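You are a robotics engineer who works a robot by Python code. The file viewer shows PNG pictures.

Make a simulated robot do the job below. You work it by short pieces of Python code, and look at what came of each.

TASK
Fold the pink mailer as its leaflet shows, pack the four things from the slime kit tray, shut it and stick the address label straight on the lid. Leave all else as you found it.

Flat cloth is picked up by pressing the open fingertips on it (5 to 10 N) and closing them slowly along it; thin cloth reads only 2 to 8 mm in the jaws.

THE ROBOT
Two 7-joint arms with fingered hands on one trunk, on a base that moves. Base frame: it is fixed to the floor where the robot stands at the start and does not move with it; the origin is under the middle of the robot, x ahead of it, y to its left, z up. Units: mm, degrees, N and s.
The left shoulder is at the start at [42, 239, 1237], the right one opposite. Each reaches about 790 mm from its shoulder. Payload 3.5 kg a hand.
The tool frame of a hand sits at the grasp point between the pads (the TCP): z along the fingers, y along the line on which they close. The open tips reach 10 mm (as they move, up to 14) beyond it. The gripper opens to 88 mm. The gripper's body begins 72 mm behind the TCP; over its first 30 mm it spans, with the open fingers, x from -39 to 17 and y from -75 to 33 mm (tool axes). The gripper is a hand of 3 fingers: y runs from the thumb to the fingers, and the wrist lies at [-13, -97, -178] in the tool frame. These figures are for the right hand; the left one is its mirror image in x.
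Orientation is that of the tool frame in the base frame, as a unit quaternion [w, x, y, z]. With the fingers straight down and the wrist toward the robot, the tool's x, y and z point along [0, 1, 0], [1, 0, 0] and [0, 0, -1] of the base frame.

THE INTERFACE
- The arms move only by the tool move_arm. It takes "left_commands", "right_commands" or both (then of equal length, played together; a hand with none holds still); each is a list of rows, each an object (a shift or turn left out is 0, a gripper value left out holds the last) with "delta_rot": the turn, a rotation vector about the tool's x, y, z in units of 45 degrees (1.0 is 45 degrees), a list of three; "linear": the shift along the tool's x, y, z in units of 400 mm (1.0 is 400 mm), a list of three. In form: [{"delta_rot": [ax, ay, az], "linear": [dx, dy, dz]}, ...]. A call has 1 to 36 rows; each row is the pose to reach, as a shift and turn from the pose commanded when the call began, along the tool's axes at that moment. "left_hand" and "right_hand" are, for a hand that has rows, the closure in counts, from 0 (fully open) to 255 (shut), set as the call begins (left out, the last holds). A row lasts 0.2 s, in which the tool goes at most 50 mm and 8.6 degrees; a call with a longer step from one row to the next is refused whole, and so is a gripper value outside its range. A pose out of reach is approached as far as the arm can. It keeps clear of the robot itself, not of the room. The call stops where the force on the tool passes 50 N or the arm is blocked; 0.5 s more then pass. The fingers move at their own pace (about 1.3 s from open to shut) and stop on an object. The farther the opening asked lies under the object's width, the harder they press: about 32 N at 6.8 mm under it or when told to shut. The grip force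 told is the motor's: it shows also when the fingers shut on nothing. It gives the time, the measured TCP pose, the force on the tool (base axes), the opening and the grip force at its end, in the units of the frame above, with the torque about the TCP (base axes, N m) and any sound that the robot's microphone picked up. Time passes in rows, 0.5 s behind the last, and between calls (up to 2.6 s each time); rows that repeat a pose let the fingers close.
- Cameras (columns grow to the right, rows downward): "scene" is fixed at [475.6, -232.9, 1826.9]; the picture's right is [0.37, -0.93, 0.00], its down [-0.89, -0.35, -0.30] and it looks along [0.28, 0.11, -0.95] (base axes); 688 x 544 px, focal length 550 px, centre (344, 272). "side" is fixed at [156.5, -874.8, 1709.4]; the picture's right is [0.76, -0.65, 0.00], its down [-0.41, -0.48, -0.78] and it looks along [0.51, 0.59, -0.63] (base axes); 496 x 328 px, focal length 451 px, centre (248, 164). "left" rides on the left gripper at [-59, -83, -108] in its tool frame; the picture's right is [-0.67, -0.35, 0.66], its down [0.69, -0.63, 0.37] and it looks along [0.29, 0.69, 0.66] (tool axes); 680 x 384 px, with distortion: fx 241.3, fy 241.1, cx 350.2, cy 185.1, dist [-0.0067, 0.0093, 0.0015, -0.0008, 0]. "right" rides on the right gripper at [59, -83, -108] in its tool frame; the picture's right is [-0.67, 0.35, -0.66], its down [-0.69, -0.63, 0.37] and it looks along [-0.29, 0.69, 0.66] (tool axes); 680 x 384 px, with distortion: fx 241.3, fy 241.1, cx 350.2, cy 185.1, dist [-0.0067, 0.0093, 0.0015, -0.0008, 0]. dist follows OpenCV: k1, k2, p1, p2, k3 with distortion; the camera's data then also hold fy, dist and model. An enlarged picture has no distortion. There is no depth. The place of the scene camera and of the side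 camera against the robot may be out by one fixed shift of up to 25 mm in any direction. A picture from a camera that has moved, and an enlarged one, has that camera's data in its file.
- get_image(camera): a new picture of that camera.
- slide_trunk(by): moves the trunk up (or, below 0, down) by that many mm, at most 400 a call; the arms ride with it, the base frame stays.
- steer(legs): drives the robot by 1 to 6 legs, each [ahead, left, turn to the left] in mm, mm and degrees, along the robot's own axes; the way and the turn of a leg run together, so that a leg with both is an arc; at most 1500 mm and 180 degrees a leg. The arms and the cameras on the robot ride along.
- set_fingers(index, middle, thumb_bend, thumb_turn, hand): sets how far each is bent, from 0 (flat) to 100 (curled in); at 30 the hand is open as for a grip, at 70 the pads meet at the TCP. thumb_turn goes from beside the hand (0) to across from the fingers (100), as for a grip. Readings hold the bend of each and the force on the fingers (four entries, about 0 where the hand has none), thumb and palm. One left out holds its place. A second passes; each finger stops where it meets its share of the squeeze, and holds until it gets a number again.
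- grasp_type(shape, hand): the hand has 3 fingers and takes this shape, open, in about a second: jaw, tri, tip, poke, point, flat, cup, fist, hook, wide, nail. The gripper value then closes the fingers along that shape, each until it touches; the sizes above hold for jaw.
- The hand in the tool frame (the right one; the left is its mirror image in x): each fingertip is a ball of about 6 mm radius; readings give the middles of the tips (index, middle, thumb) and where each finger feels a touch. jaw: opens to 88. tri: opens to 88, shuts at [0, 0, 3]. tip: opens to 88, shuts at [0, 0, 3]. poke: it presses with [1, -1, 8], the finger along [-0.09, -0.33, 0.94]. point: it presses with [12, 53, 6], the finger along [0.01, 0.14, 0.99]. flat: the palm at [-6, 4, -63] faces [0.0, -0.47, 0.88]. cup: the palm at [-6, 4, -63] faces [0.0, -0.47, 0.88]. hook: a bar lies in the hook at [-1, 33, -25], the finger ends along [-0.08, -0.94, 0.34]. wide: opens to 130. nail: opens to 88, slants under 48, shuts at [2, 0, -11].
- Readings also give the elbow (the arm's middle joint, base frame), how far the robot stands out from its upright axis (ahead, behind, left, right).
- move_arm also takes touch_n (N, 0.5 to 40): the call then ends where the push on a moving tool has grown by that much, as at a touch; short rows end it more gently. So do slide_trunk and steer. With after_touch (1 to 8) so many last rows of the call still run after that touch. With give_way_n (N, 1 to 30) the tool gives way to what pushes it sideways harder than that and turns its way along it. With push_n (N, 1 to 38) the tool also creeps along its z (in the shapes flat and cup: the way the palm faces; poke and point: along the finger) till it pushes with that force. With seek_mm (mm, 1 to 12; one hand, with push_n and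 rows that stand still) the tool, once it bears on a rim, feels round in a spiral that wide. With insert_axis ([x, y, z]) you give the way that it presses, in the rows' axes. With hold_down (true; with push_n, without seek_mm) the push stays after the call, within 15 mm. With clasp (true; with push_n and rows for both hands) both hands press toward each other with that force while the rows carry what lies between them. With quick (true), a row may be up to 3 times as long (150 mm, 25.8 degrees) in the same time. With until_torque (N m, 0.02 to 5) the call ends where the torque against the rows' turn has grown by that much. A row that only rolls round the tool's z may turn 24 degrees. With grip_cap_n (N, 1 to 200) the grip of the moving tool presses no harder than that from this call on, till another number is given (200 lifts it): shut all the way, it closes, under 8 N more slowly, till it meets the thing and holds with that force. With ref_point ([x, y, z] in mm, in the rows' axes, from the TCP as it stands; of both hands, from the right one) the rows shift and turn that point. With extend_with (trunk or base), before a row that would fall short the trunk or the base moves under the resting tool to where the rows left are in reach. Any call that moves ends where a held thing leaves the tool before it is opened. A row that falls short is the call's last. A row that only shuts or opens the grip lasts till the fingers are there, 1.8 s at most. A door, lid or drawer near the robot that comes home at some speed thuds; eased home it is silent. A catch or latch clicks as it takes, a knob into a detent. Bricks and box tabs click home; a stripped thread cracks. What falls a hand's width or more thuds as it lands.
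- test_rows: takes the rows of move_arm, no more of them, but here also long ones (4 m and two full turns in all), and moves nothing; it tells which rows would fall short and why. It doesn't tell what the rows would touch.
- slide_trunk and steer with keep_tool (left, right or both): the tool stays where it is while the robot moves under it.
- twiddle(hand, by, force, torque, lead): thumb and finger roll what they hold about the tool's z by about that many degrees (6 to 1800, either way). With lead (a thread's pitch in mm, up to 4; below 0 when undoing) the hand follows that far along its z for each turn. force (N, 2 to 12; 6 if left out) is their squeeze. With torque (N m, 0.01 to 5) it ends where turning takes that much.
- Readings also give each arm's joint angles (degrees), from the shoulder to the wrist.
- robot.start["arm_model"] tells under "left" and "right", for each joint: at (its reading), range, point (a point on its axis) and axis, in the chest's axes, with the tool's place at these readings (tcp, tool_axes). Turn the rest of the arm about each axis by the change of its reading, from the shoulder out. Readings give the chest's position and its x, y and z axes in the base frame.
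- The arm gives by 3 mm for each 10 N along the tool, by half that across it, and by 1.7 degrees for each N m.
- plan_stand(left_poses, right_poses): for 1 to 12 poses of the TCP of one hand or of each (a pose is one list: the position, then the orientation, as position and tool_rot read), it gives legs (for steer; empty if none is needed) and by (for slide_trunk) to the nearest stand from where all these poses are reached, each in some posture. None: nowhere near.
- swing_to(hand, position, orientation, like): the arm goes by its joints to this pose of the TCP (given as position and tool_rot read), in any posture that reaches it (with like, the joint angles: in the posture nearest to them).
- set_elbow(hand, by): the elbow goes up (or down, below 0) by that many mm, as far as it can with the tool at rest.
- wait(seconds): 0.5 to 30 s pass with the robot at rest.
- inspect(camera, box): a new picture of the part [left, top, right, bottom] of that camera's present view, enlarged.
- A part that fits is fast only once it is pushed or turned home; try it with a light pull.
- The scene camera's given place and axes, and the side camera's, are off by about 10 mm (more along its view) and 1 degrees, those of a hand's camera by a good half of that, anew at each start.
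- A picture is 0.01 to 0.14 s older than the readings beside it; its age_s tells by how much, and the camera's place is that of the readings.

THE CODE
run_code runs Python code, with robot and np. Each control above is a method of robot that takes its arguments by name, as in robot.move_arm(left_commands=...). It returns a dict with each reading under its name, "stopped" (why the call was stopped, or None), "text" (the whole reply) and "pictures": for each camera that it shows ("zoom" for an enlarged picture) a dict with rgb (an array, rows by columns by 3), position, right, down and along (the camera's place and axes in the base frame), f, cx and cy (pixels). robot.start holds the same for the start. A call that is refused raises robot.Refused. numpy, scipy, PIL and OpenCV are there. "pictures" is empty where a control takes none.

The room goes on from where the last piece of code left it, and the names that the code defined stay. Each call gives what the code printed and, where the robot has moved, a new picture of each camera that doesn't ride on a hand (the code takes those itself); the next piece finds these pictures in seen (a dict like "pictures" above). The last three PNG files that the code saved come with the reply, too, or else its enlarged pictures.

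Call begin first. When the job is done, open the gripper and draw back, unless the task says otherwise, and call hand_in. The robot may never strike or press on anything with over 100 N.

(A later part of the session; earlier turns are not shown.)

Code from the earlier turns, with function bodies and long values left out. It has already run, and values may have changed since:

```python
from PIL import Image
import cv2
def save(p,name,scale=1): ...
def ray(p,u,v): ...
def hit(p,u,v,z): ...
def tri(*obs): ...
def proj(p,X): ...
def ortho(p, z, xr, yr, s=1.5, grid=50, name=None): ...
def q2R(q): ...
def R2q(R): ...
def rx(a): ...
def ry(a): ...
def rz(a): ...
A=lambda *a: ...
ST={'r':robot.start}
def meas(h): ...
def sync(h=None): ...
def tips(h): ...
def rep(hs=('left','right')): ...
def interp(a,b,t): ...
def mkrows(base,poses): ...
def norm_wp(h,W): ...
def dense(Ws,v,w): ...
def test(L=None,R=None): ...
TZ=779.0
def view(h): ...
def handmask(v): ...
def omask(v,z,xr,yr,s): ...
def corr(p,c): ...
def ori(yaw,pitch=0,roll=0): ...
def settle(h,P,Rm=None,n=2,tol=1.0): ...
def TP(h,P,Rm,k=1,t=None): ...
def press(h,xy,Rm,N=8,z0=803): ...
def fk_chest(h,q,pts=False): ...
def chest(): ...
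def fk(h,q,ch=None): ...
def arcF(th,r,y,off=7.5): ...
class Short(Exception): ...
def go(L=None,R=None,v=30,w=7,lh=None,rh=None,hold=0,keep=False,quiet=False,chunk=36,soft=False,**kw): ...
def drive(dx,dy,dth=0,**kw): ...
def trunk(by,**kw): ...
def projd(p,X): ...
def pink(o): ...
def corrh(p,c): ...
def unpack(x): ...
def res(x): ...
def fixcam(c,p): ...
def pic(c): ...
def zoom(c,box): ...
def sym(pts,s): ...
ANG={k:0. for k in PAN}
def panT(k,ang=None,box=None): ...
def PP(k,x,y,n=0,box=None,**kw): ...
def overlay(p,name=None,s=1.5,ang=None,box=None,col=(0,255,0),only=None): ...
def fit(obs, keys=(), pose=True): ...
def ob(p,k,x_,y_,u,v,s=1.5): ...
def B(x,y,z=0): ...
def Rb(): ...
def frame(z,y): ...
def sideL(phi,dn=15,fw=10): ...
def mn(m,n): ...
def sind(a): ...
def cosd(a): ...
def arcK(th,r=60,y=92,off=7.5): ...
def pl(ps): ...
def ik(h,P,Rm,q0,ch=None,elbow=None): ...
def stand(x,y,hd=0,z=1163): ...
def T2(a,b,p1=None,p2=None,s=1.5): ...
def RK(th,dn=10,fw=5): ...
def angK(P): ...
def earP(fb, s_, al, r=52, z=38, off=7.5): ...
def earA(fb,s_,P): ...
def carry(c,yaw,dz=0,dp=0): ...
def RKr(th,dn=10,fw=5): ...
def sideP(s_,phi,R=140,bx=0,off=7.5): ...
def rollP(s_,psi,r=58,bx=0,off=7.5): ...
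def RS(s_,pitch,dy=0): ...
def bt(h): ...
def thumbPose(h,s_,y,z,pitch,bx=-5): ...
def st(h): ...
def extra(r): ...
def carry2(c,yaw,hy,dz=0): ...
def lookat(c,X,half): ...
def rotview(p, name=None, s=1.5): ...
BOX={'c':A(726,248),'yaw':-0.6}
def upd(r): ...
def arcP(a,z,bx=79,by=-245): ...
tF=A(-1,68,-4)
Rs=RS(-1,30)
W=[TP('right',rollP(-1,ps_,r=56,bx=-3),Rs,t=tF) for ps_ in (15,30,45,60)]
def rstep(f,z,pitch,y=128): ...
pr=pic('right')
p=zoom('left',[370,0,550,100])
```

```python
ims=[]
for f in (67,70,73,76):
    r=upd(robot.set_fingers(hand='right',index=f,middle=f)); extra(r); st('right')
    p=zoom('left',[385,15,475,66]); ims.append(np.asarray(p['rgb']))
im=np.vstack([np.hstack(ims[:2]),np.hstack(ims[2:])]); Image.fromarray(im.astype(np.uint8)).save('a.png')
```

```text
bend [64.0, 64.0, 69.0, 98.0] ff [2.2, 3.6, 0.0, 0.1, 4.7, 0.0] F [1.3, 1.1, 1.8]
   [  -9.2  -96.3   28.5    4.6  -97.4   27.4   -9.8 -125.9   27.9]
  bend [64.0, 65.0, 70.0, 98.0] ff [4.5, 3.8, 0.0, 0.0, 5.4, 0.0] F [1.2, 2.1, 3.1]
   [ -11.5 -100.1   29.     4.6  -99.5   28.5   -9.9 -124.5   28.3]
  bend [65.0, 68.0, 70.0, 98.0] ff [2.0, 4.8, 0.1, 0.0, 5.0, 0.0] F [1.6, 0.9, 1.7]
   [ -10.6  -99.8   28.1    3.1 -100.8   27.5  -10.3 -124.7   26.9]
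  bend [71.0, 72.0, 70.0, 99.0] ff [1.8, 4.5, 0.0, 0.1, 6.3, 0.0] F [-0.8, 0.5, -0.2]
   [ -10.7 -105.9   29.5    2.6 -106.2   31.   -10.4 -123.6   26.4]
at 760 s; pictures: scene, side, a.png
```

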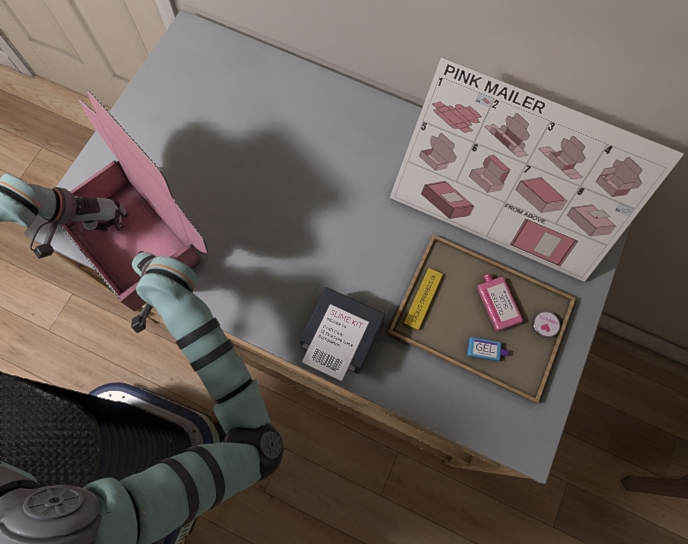

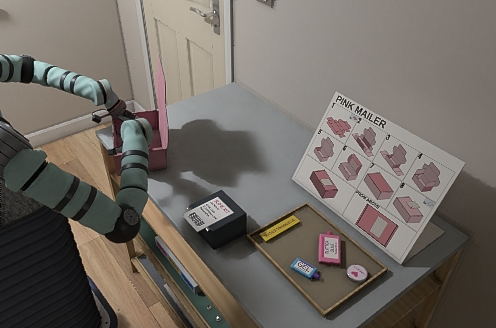

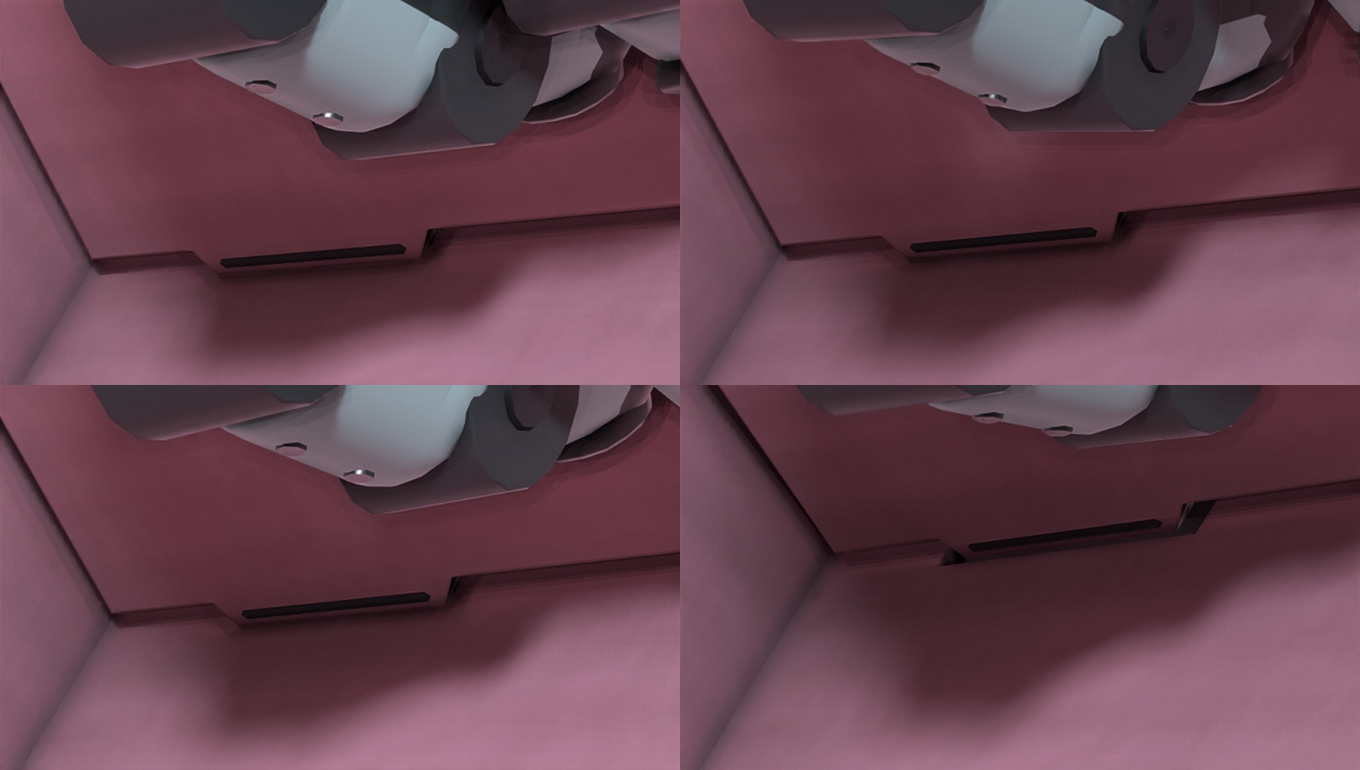

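```python
ims=[]
for f,t_ in ((72,60),(68,56),(62,52),(56,48)):
    r=upd(robot.set_fingers(hand='right',index=f,middle=f,thumb_bend=t_)); extra(r); st('right')
    p=zoom('left',[385,15,475,66]); ims.append(np.asarray(p['rgb']))
im=np.vstack([np.hstack(ims[:2]),np.hstack(ims[2:])]); Image.fromarray(im.astype(np.uint8)).save('a.png')
```

```text
bend [72.0, 73.0, 58.0, 98.0] ff [2.8, 0.9, 0.0, 0.0, 0.0, 0.0] F [0.5, 3.7, -1.4]
   [  -8.7 -107.5   30.6    3.2 -106.2   33.    -8.9 -135.    27.7]
  bend [68.0, 68.0, 57.0, 99.0] ff [0.0, 0.1, 0.1, 0.1, 0.0, 0.0] F [0.1, -0.7, -0.8]
   [  -9.4 -100.5   27.6    4.7 -101.7   28.4   -7.8 -131.5   27.4]
  bend [62.0, 63.0, 55.0, 99.0] ff [0.0, 0.2, 0.0, 0.0, 0.0, 0.0] F [0.5, 0.3, -0.3]
   [  -9.3  -95.1   27.2    4.5  -96.    27.7   -6.8 -137.1   28.8]
  bend [56.0, 56.0, 50.0, 99.0] ff [0.1, 0.0, 0.1, 0.0, 0.0, 0.0] F [-0.9, 0.1, 0.0]
   [  -9.6  -88.3   28.     4.9  -88.4   27.9   -7.1 -140.9   28.9]
at 765 s; pictures: scene, side, a.png
```

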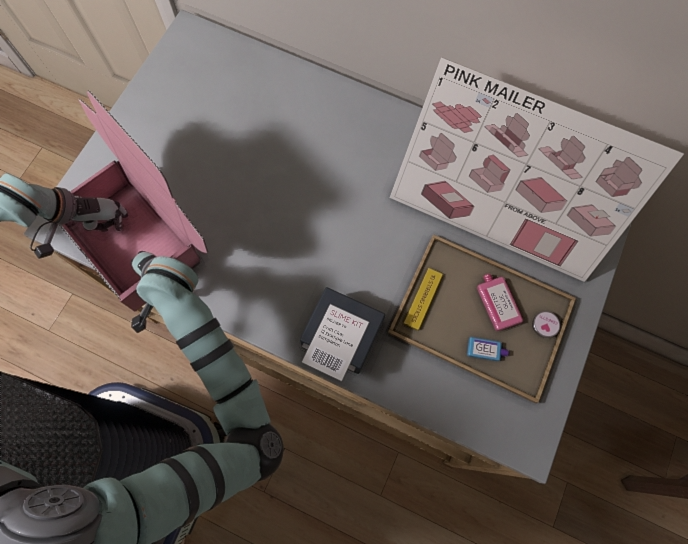

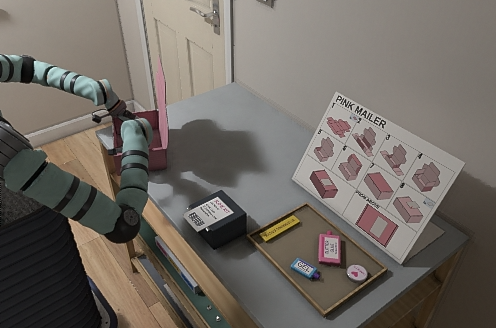

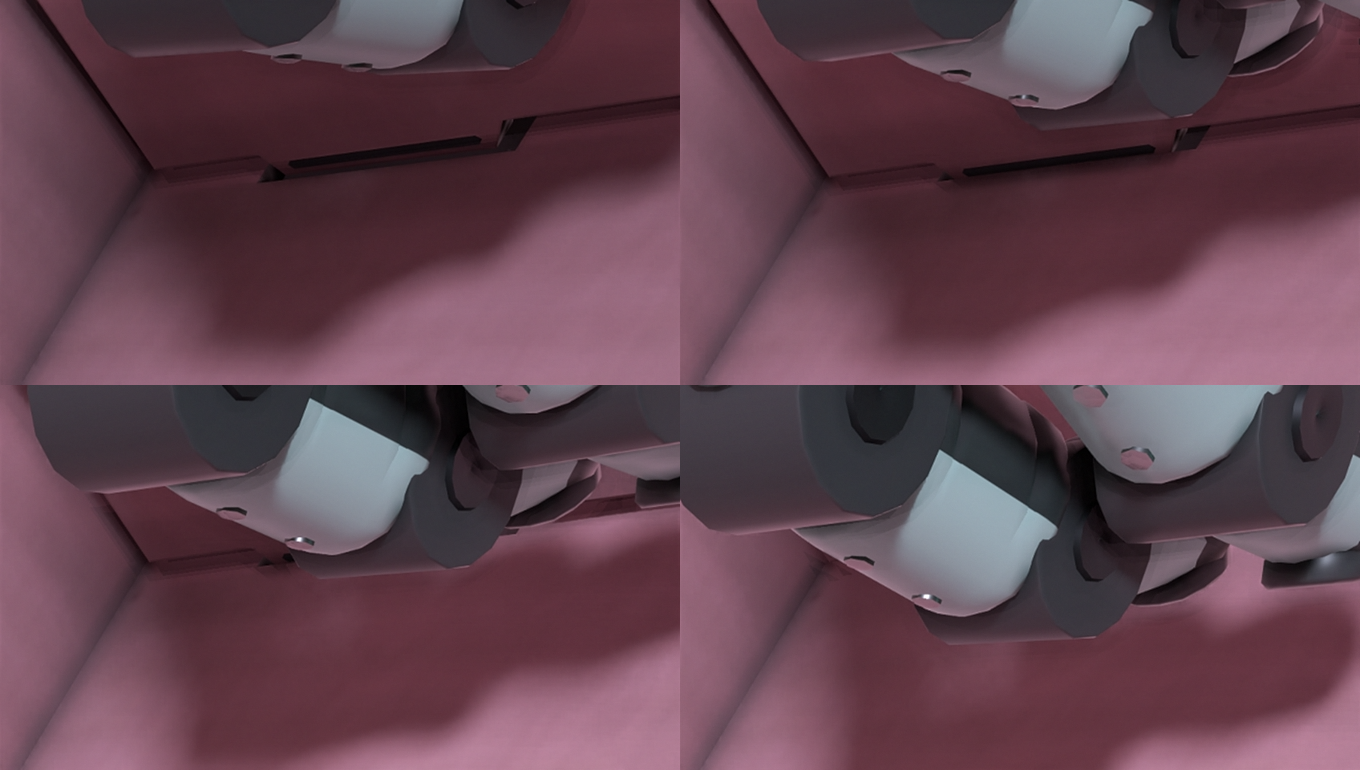

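```python
pR,RR=meas('right'); sync('right')
go(R=(pR+A(0,0,100),RR),v=12,quiet=True)
p=zoom('left',[370,0,550,100]); save(p,'c.png',1.5)
pL,RL=meas('left')
go(L=meas('left'),hold=6,push_n=2,keep=True)
pL,RL=meas('left'); sync('left')
go(L=(pL+A(0,0,8),RL),v=2,quiet=True,keep=True)
go(L=(pL+A(0,0,130),RL),v=20,quiet=True)
go(L=(A(620,420,980),ori(-45)),R=(A(590,60,960),ori(45)),v=25)
ps=pic('scene'); overlay(ps,'a.png')
p=zoom('scene',[505,160,635,270]); save(p,'b.png',1.5)
```

```text
left p [715.9 320.8 792.5] err [ 0.6 -0.9  0.5] rerr 0.5 F [0.1 0.1 0.5] w 0.0 ff [0.4, 0.0, 0.1, 0.1, 0.0, 0.0]
left p [621.  416.7 981.3] err [ 1.  -3.3  1.3] rerr 0.5 F [ 0.7 -0.5 -0.1] w 0.0 ff [0.0, 0.0, 0.0, 0.0, 0.0, 0.0]
right p [585.7  59.2 963.2] err [-4.3 -0.8  3.2] rerr 0.5 F [ 0.4  0.2 -0.3] w 37.4 ff [0.0, 0.0, 0.1, 0.0, 0.1, 0.1]
at 775 s; pictures: scene, side, c.png, a.png, b.png
```

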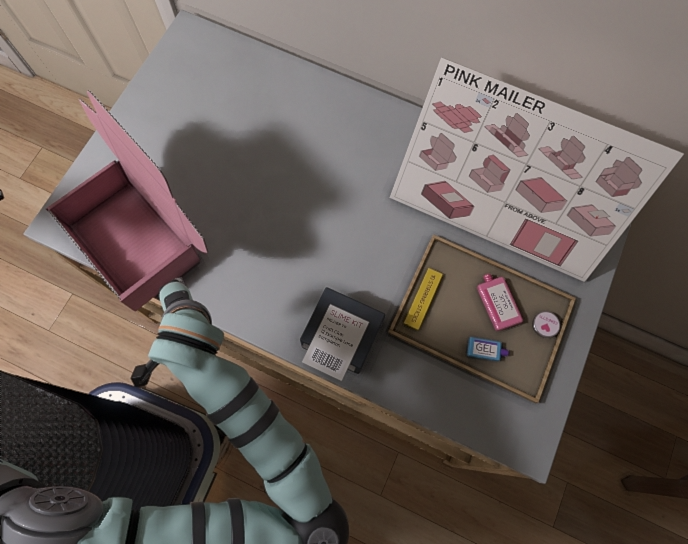

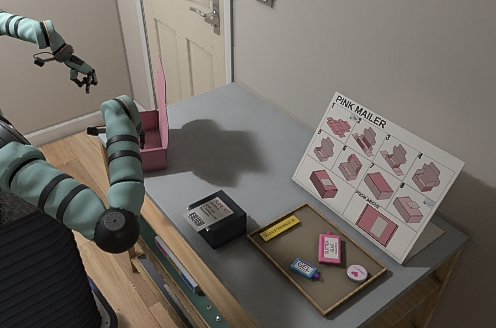

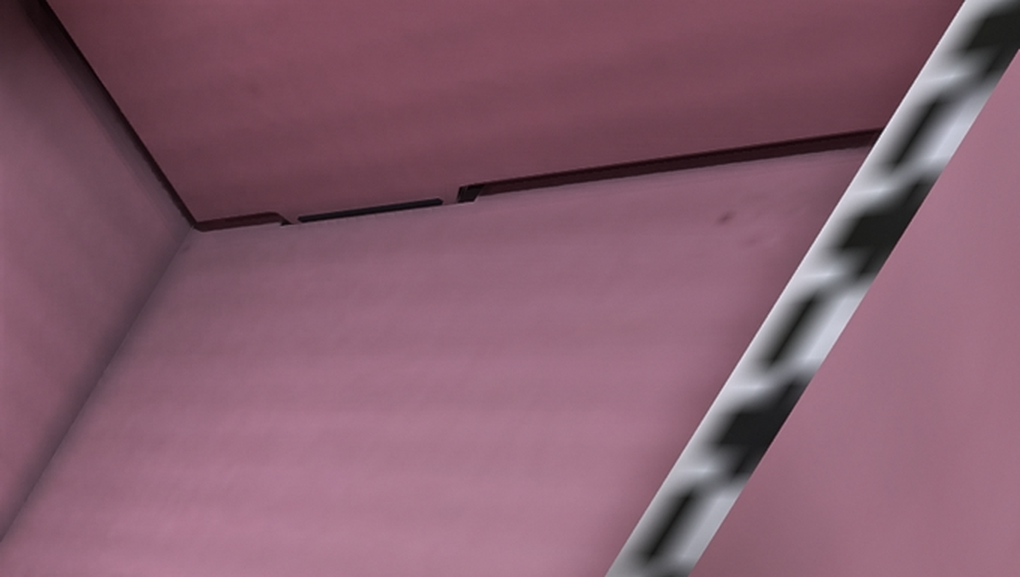

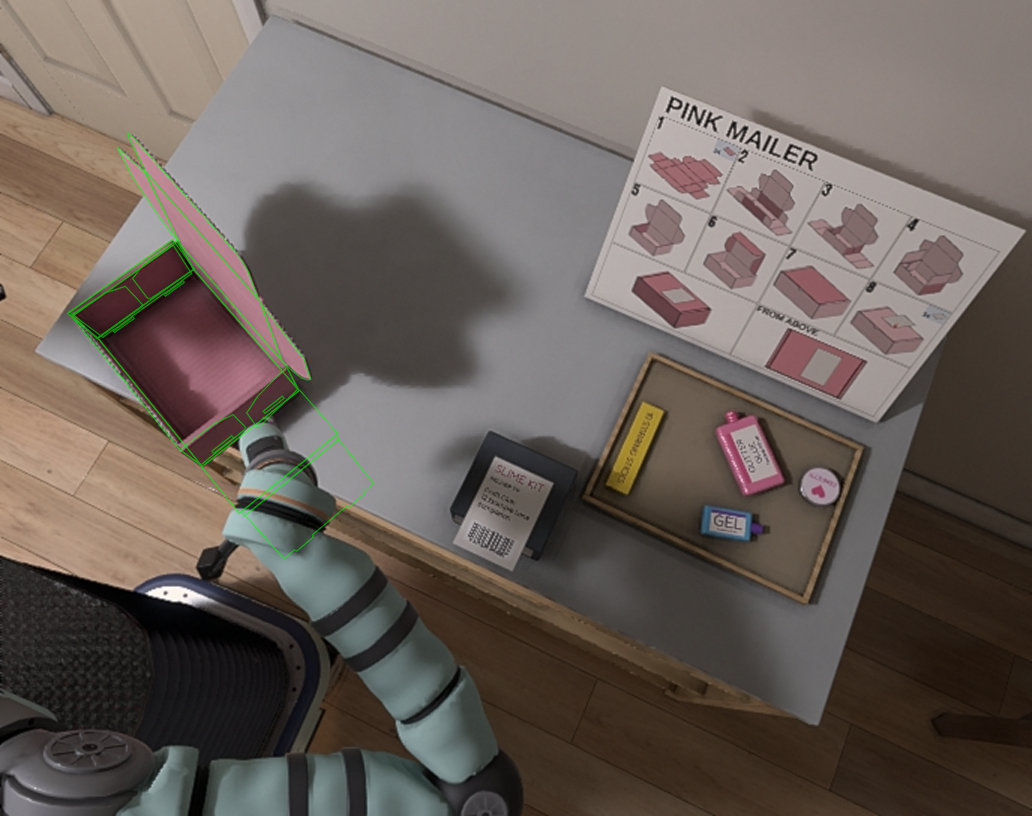

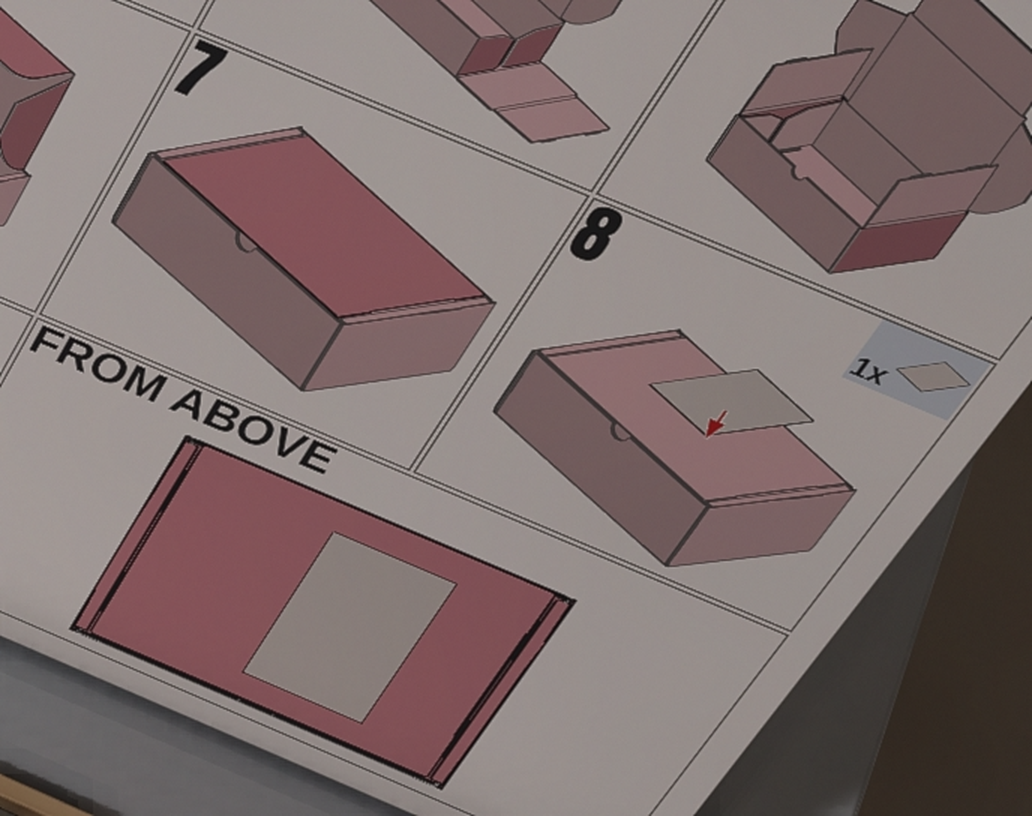

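```python
ANG.update(OR=90,SR=90,IR=90,KR=90,FR=90)
Hh=cv2.getPerspectiveTransform(np.float32([[187,436],[576,600],[441,789],[70,628]]),np.float32([[78.5,119.5],[78.5,-119.5],[-78.5,-119.5],[-78.5,119.5]]))
lab=cv2.perspectiveTransform(np.float32([[[333,532],[457,585],[362,723],[243,672]]]),Hh)[0]; print(lab,lab.mean(0))
drive(45,-20)
upd(robot.grasp_type(shape='jaw',hand='left')); upd(robot.grasp_type(shape='jaw',hand='right'))
WL=[(B(-15,114.5,150),RS(1,0,15)),(B(-15,114.5,55),RS(1,0,0))]; WR=[(B(-15,-114.5,150),RS(-1,0)),(B(-15,-114.5,55),RS(-1,0))]
test(L=WL,R=WR)
```

```text
[[ 57.   17.8]
 [ 56.7 -58.8]
 [-57.5 -58.7]
 [-57.8  17.1]] [ -0.4 -20.6]
[250.2, 244.1, -0.5] None [451.0, 241.0, 555.0, 581.0]
every row is in reach
left fingertips at the last pose, as now bent (base frame): [[710.0, 351.0, 831.0], [723.0, 345.0, 830.0], [759.0, 439.0, 832.0]]
right fingertips at the last pose, as now bent (base frame): [[651.0, 234.0, 830.0], [664.0, 229.0, 830.0], [612.0, 145.0, 832.0]]
at 778 s; pictures: scene, side
```

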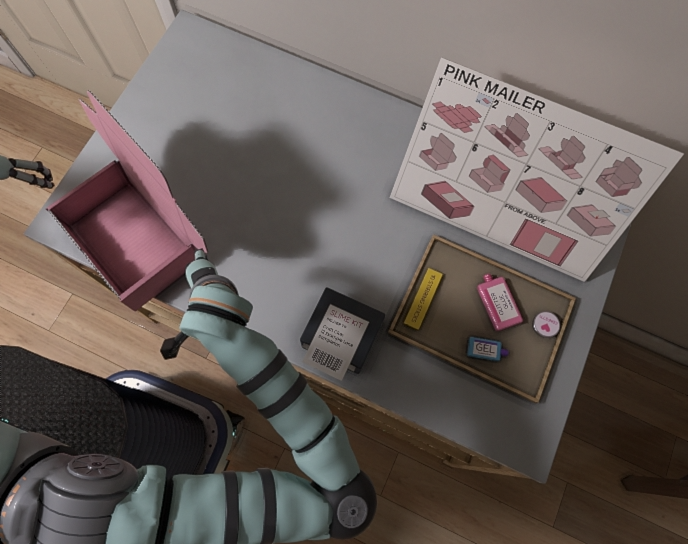

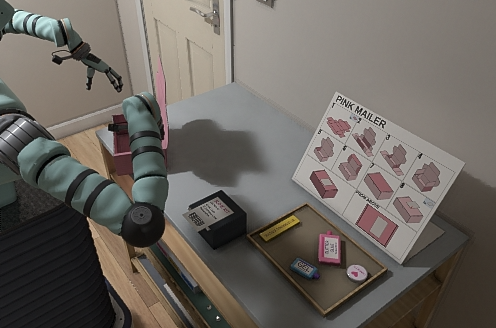

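```python
go(L=WL[:1],R=WR[:1],v=25,lh=125,rh=125,hold=2,quiet=True)
go(L=WL[1:],R=WR[1:],v=15,hold=1); print(bt('left').ravel(),bt('right').ravel())
go(L=WL[1:],R=WR[1:],lh=255,rh=255,hold=6,grip_cap_n=8); print(bt('left').ravel(),bt('right').ravel())
p=pic('right'); overlay(p,'a.png'); p=pic('left'); overlay(p,'b.png')
```

```text
left p [736.8 390.7 836.3] err [ 0.5 -2.5  2.3] rerr 0.3 F [-0.8 -0.3 -0.1] w 44.3 ff [0.0, 0.1, 0.0, 0.0, 0.0, 0.1]
right p [635.1 188.9 834.5] err [1.1 0.6 0.5] rerr 0.3 F [-1.3 -0.6 -0.5] w 44.1 ff [0.0, 0.0, 0.0, 0.1, 0.0, 0.0]
[-18.4  84.3  53.7  -4.1  84.3  54.3 -13.5 141.4  55.2] [ -19.3  -85.9   52.9   -5.7  -85.1   53.2  -14.1 -142.9   54. ]
left p [736.1 393.5 835. ] err [-0.2  0.3  1. ] rerr 0.3 F [-0.6 -0.5  0.7] w 3.3 ff [0.7, 1.8, 0.0, 0.0, 1.7, 0.1]
right p [634.7 188.  835.3] err [ 0.7 -0.3  1.3] rerr 0.3 F [-0.4  0.4  0.1] w 7.6 ff [0.8, 0.3, 0.0, 0.0, 1.1, 0.0]
[-20.4 106.9  51.7  -6.8 106.8  52.  -15.1 126.1  53.5] [ -18.8 -104.7   52.9   -4.7 -104.6   53.1  -14.3 -125.3   54. ]
at 787 s; pictures: scene, side, a.png, b.png
```

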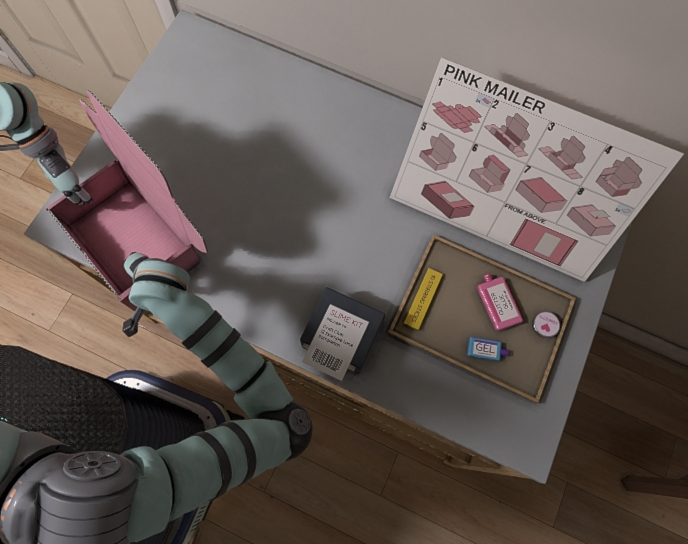

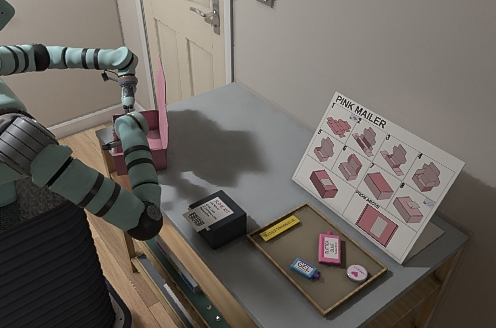

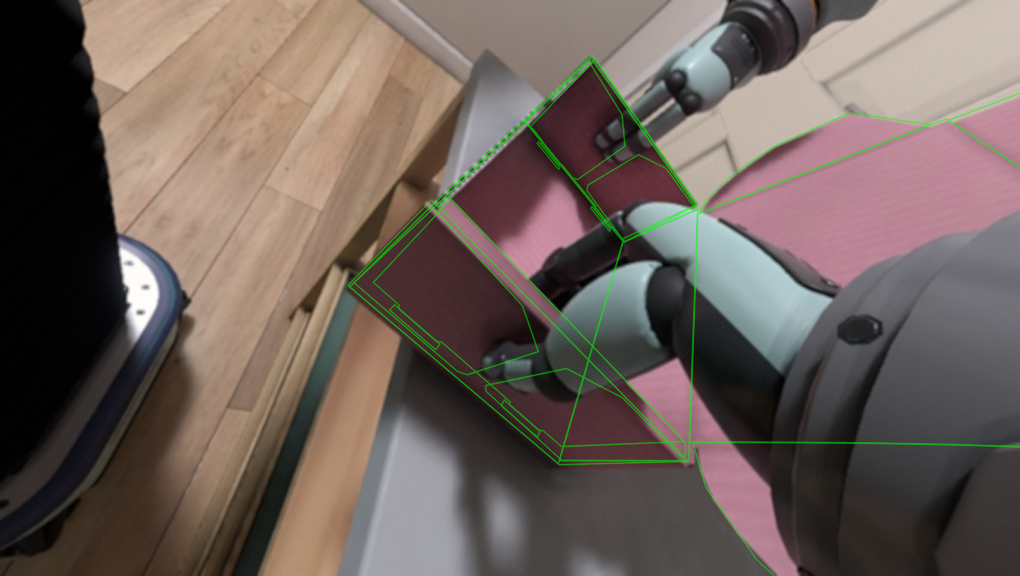

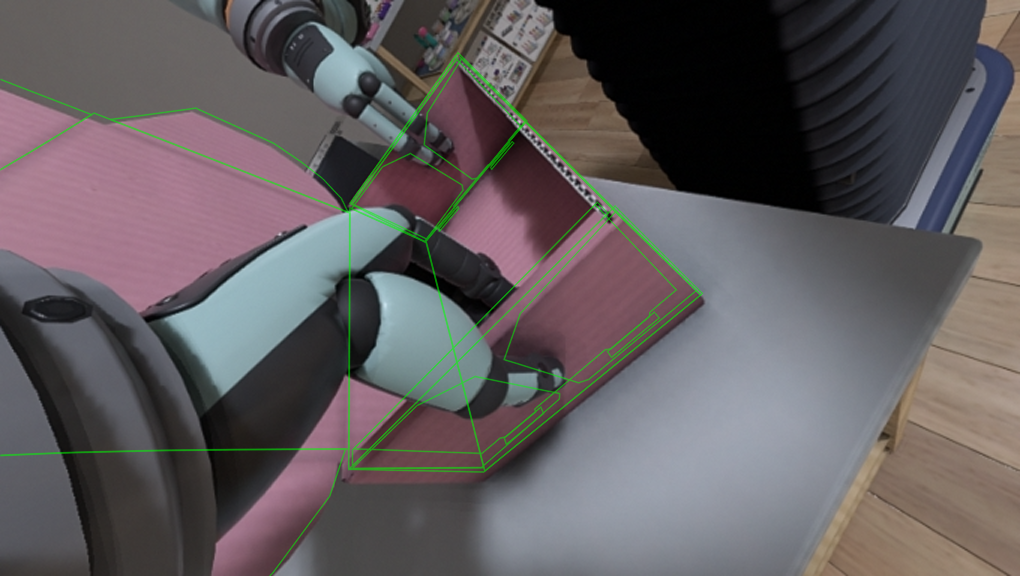

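```python
def slide_box(c1,yaw1,n=8,v=10):
    c0=A(*BOX['c']);y0=BOX['yaw'];rel={}
    for h in ('left','right'):
        p_,R_=meas(h); rel[h]=(Rb().T@(p_-B(0,0)),Rb().T@R_)
    W={'left':[],'right':[]}
    for t in np.linspace(0,1,n+1)[1:]:
        c=c0+(A(*c1)-c0)*t;Ry=rz(y0+(yaw1-y0)*t)
        for h in W: W[h].append((A(c[0],c[1],TZ)+Ry@rel[h][0],Ry@rel[h][1]))
    sync('left');sync('right')
    r=go(L=W['left'],R=W['right'],v=v,keep=True)
    BOX['c']=A(*c1);BOX['yaw']=yaw1
slide_box((730,232),0)
go(L=meas('left'),R=meas('right'),lh=125,rh=125,hold=4,quiet=True)
go(L=(B(-25,114.5,150),RS(1,0)),R=(B(-25,-114.5,150),RS(-1,0)),v=20,quiet=True)
go(L=(B(-130,200,200),ori(-50)),R=(B(-130,-230,200),ori(50)),v=25,quiet=True)
ps=pic('scene'); overlay(ps,'a.png'); pd=pic('side'); overlay(pd,'b.png',s=2)
```

```text
left p [715.7 345.1 834.2] err [ 1.  -1.6 -0.8] rerr 0.3 F [-0.8 -4.   1.5] w 4.5 ff [7.0, 3.2, 0.1, 0.1, 6.4, 0.0]
right p [714.5 117.1 835.6] err [-1.2 -0.4  0.3] rerr 0.7 F [ 0.6  4.9 -0.2] w 5.4 ff [6.6, 3.1, 0.0, 0.1, 5.3, 0.0]
TXT: ['left hand out of reach, approached as far as the arm can: row 7 (row 7: joint 4 at its end (1 is at the shoulder); short by 9.0 mm and 2.0 degrees)']
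left p [606.3 428.2 976. ] err [ 6.3 -3.8 -3. ] rerr 2.8 F [-0.4  0.  -0.7] w 43.8 ff [0.0, 0.1, 0.1, 0.0, 0.1, 0.1]
right p [598.7   1.8 977.4] err [-1.3 -0.2 -1.6] rerr 0.5 F [-0.4  0.   0.4] w 43.7 ff [0.1, 0.0, 0.0, 0.1, 0.0, 0.0]
Traceback (most recent call last):
  File "code120", line 15, in <module>
    go(L=(B(-130,200,200),ori(-50)),R=(B(-130,-230,200),ori(50)),v=25,quiet=True)
    ~~^^^^^^^^^^^^^^^^^^^^^^^^^^^^^^^^^^^^^^^^^^^^^^^^^^^^^^^^^^^^^^^^^^^^^^^^^^^
  File "code27", line 26, in go
    if short and not soft: raise Short('fell short')
                           ^^^^^^^^^^^^^^^^^^^^^^^^^
Short: fell short
at 796 s; pictures: scene, side
```

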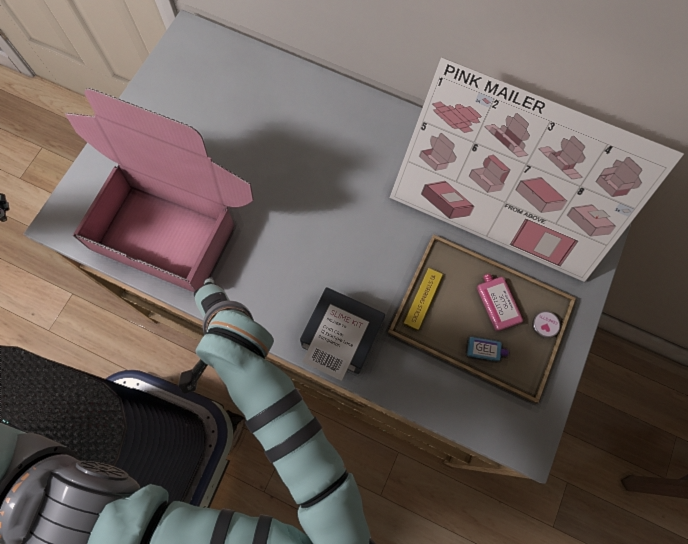

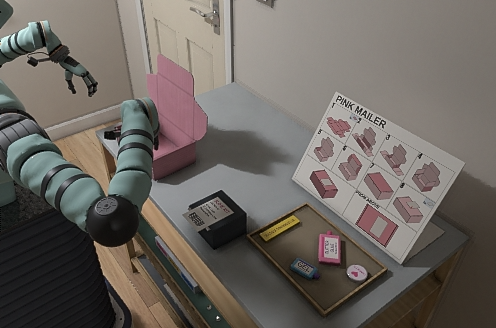

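```python
ps=pic('scene'); p=zoom('scene',[55,80,275,300]); overlay(p,'a.png',only=['base','F','K','lid','tuck','WL','WR','OL','OR','SL','SR']); pz=p
pr=pic('right'); overlay(pr,'b.png')
pl_=pic('left'); overlay(pl_,'c.png')
```

```text
at 796 s; pictures: a.png, b.png, c.png
```

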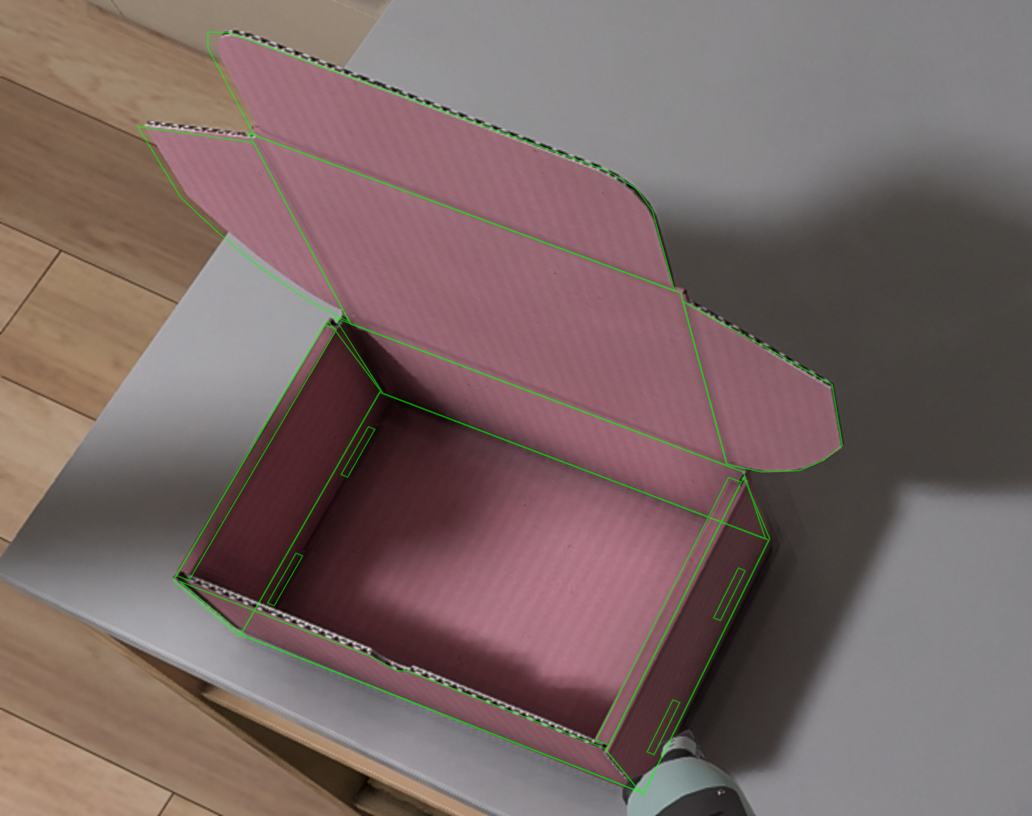

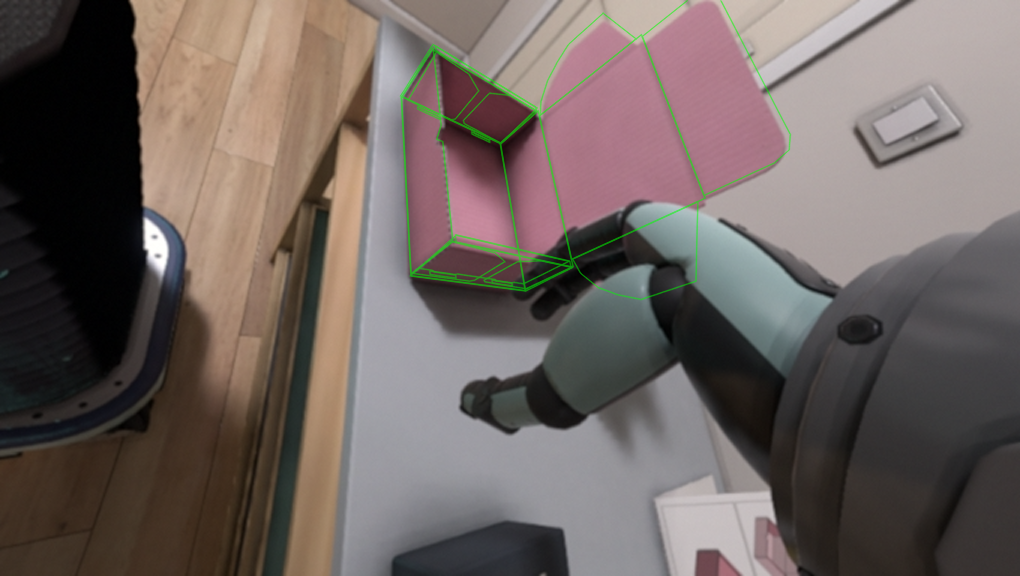

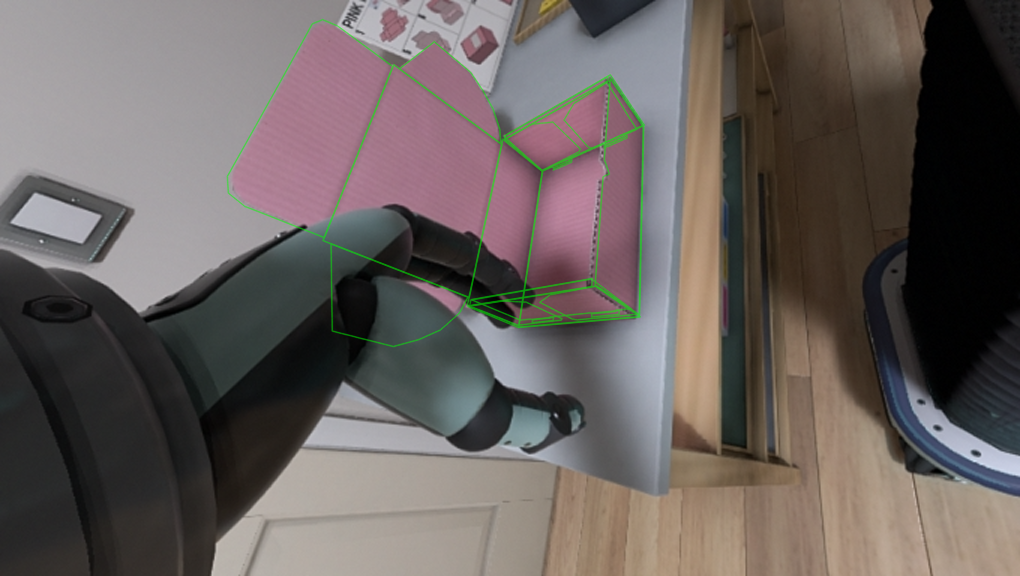

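```python
upd(robot.grasp_type(shape='poke',hand='left')); r=upd(robot.grasp_type(shape='poke',hand='right')); print(r['right_fingertips'],r['left_fingertips'])
tPR=A(*r['right_fingertips'][0]); tPL=A(*r['left_fingertips'][0])
def wingP(s_,th,u=62,w=53,off=7.5,d=None):
    if d is None: d=np.interp(th,[0,18,36,60,75,90,130],[0,10,16,8,2,0,0])
    Rm,t=panT('lid',ANG,BOX)   # lid frame: local z = inner face normal
    return Rm@A(155.5+u, s_*(107+w*cosd(th)+off*sind(th)), d+w*sind(th)-off*cosd(th))+t
def RW(s_,dn=30,yaw=0): return Rb()@rz(yaw*-s_)@frame(A(0,-s_*cosd(dn),-sind(dn)),A(1,0,0))
print([Rb().T@(wingP(-1,th)-B(0,0)) for th in (0,45,90,116)])
RLp=ori(BOX['yaw']-25); c_=B(-5,50,0)
go(L=[(A(c_[0]-15,c_[1]+10,930),RLp)],v=25,quiet=True)
go(L=[(A(c_[0],c_[1],830),RLp)],v=20,quiet=True)
press('left',c_[:2],RLp,N=16)
Rw=RW(-1)
W=[TP('right',B(20,-250,170),RW(-1,50,-20),t=tPR),TP('right',wingP(-1,0,w=100,off=20),Rw,t=tPR),TP('right',wingP(-1,0,off=16),Rw,t=tPR)]
W2=[TP('right',wingP(-1,th),Rw,t=tPR) for th in (0,18,36,48,60,75,90,103,116)]
test(R=W+W2)
```

```text
[[1.5, 2.0, 2.7], [-8.4, -3.3, -34.8], [10.4, 0.6, -29.9]] [[-1.8, 1.1, 2.9], [8.8, -3.7, -40.2], [-4.7, -2.1, -33.3]]
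[array([  95. , -160. ,  140.3]), array([  42.7, -149.8,  145.8]), array([  34.9, -114.5,  146.6]), array([ 36.9, -90.5, 146.4])]
left p [726.6 280.8 792.4] err [ 0.4 -0.2  0. ] rerr 0.5 F [ 3.   0.7 15.5] w 0.1 ff [16.0, 0.0, 0.1, 0.0, 0.0, 0.0]
every row is in reach
right fingertips at the last pose, as now bent (base frame): [[766.0, 143.0, 926.0], [763.0, 102.0, 939.0], [764.0, 113.0, 947.0]]
at 808 s; pictures: scene, side
```

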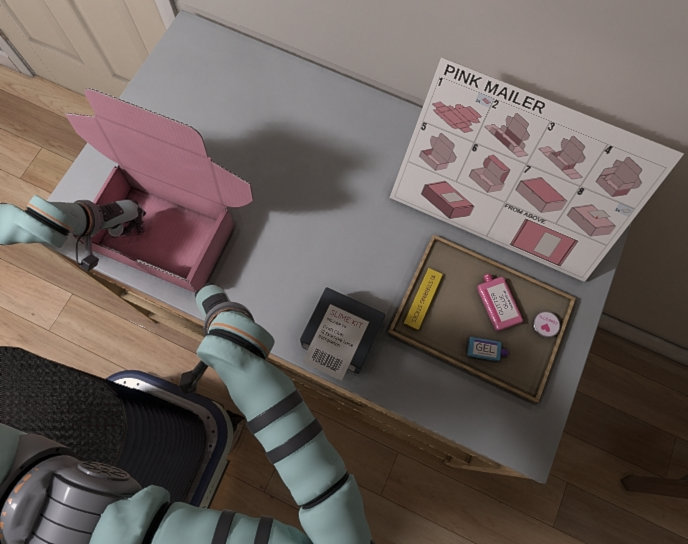

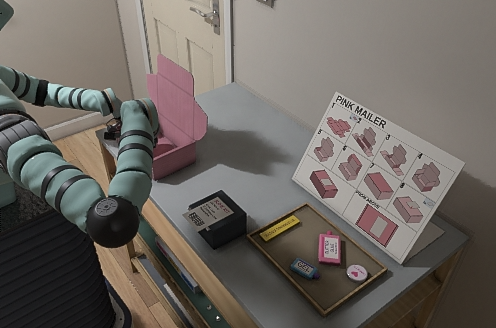

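```python
go(R=W,v=22,quiet=True); st('right'); print(ST['r']['right_elbow'])
go(R=W2[:4],v=7,keep=True,quiet=True); st('right')
p=zoom('scene',[55,80,275,300]); save(p,'a.png',1.5); p=pic('right'); save(p,'b.png',1.5)
```

```text
bend [71.0, 93.0, 100.0, 100.0] ff [0.0, 0.0, 0.1, 0.0, 2.6, 0.1] F [-0.1, -2.9, -0.5]
   [ 101.9 -159.8  142.    98.9 -200.4  154.2   99.5 -190.7  163.4]
[468.2, -185.2, 954.5]
  bend [71.0, 93.0, 100.0, 100.0] ff [1.7, 0.0, 0.1, 0.1, 1.1, 0.1] F [1.7, -2.6, -1.5]
   [  37.3 -147.5  145.    35.8 -186.8  157.6   36.6 -176.5  166.7]
at 816 s; pictures: scene, side, a.png, b.png
```

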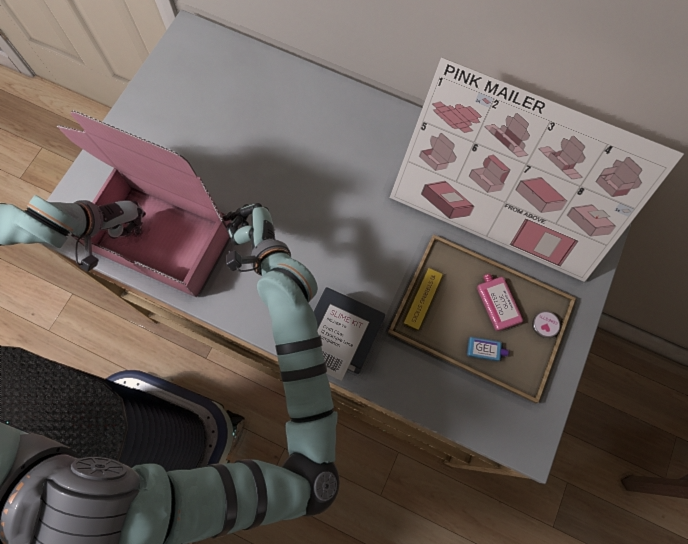

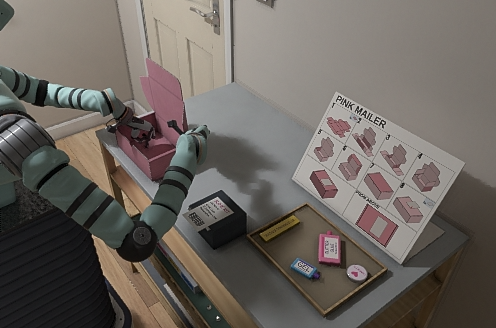

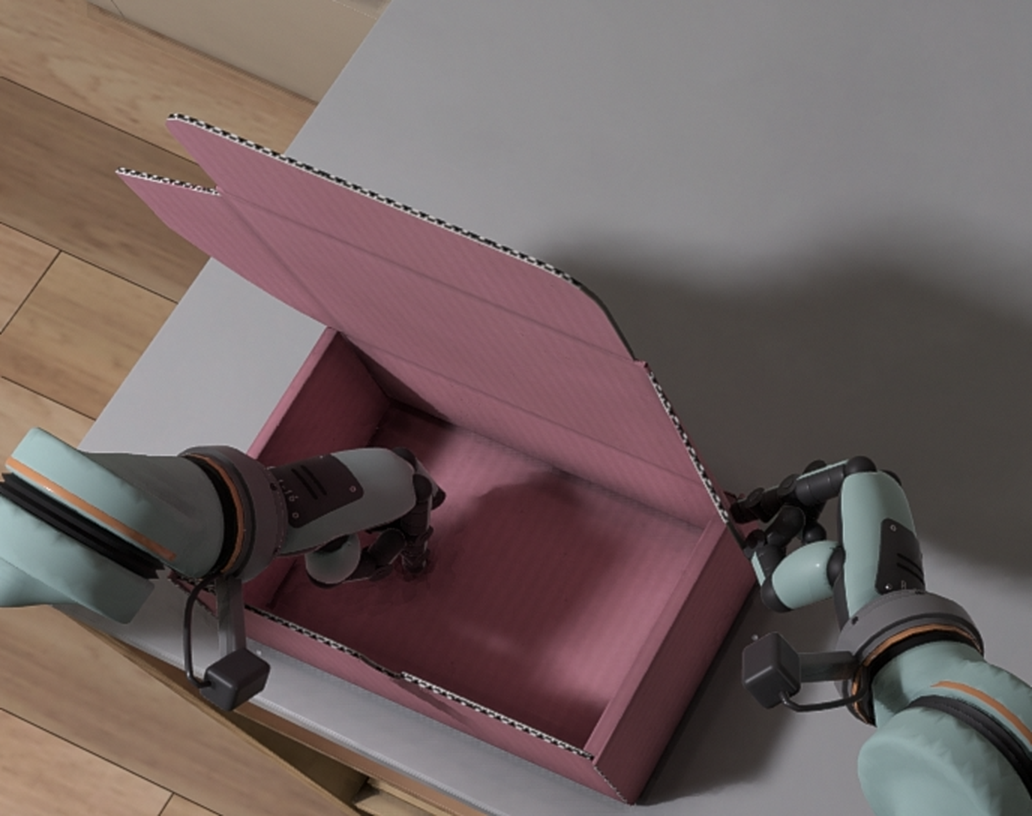

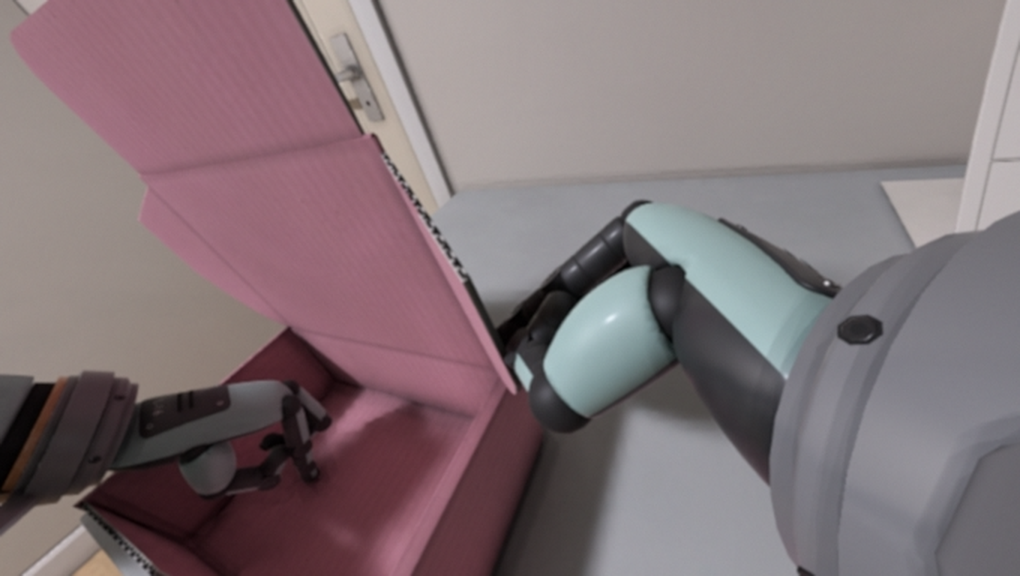

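```python
go(R=W2[4:7],v=6,keep=True,quiet=True); st('right')
p=pic('right'); save(p,'b.png',1.5)
go(R=W2[7:],v=5,keep=True,quiet=True,hold=2); st('right')
p=zoom('scene',[55,80,275,300]); save(p,'a.png',1.5); pz=p
```

```text
bend [71.0, 93.0, 100.0, 100.0] ff [2.6, 0.1, 0.1, 0.0, 0.0, 0.0] F [-0.6, -3.2, 0.9]
   [  30.1 -114.7  147.2   28.6 -154.   159.8   27.7 -144.9  169.1]
  bend [71.0, 93.0, 100.0, 100.0] ff [1.4, 0.0, 0.0, 0.1, 0.0, 0.0] F [-0.3, -2.3, 0.1]
   [  36.7  -88.9  146.9   33.  -129.6  159.2   32.1 -120.5  168.5]
at 820 s; pictures: scene, side, b.png, a.png
```

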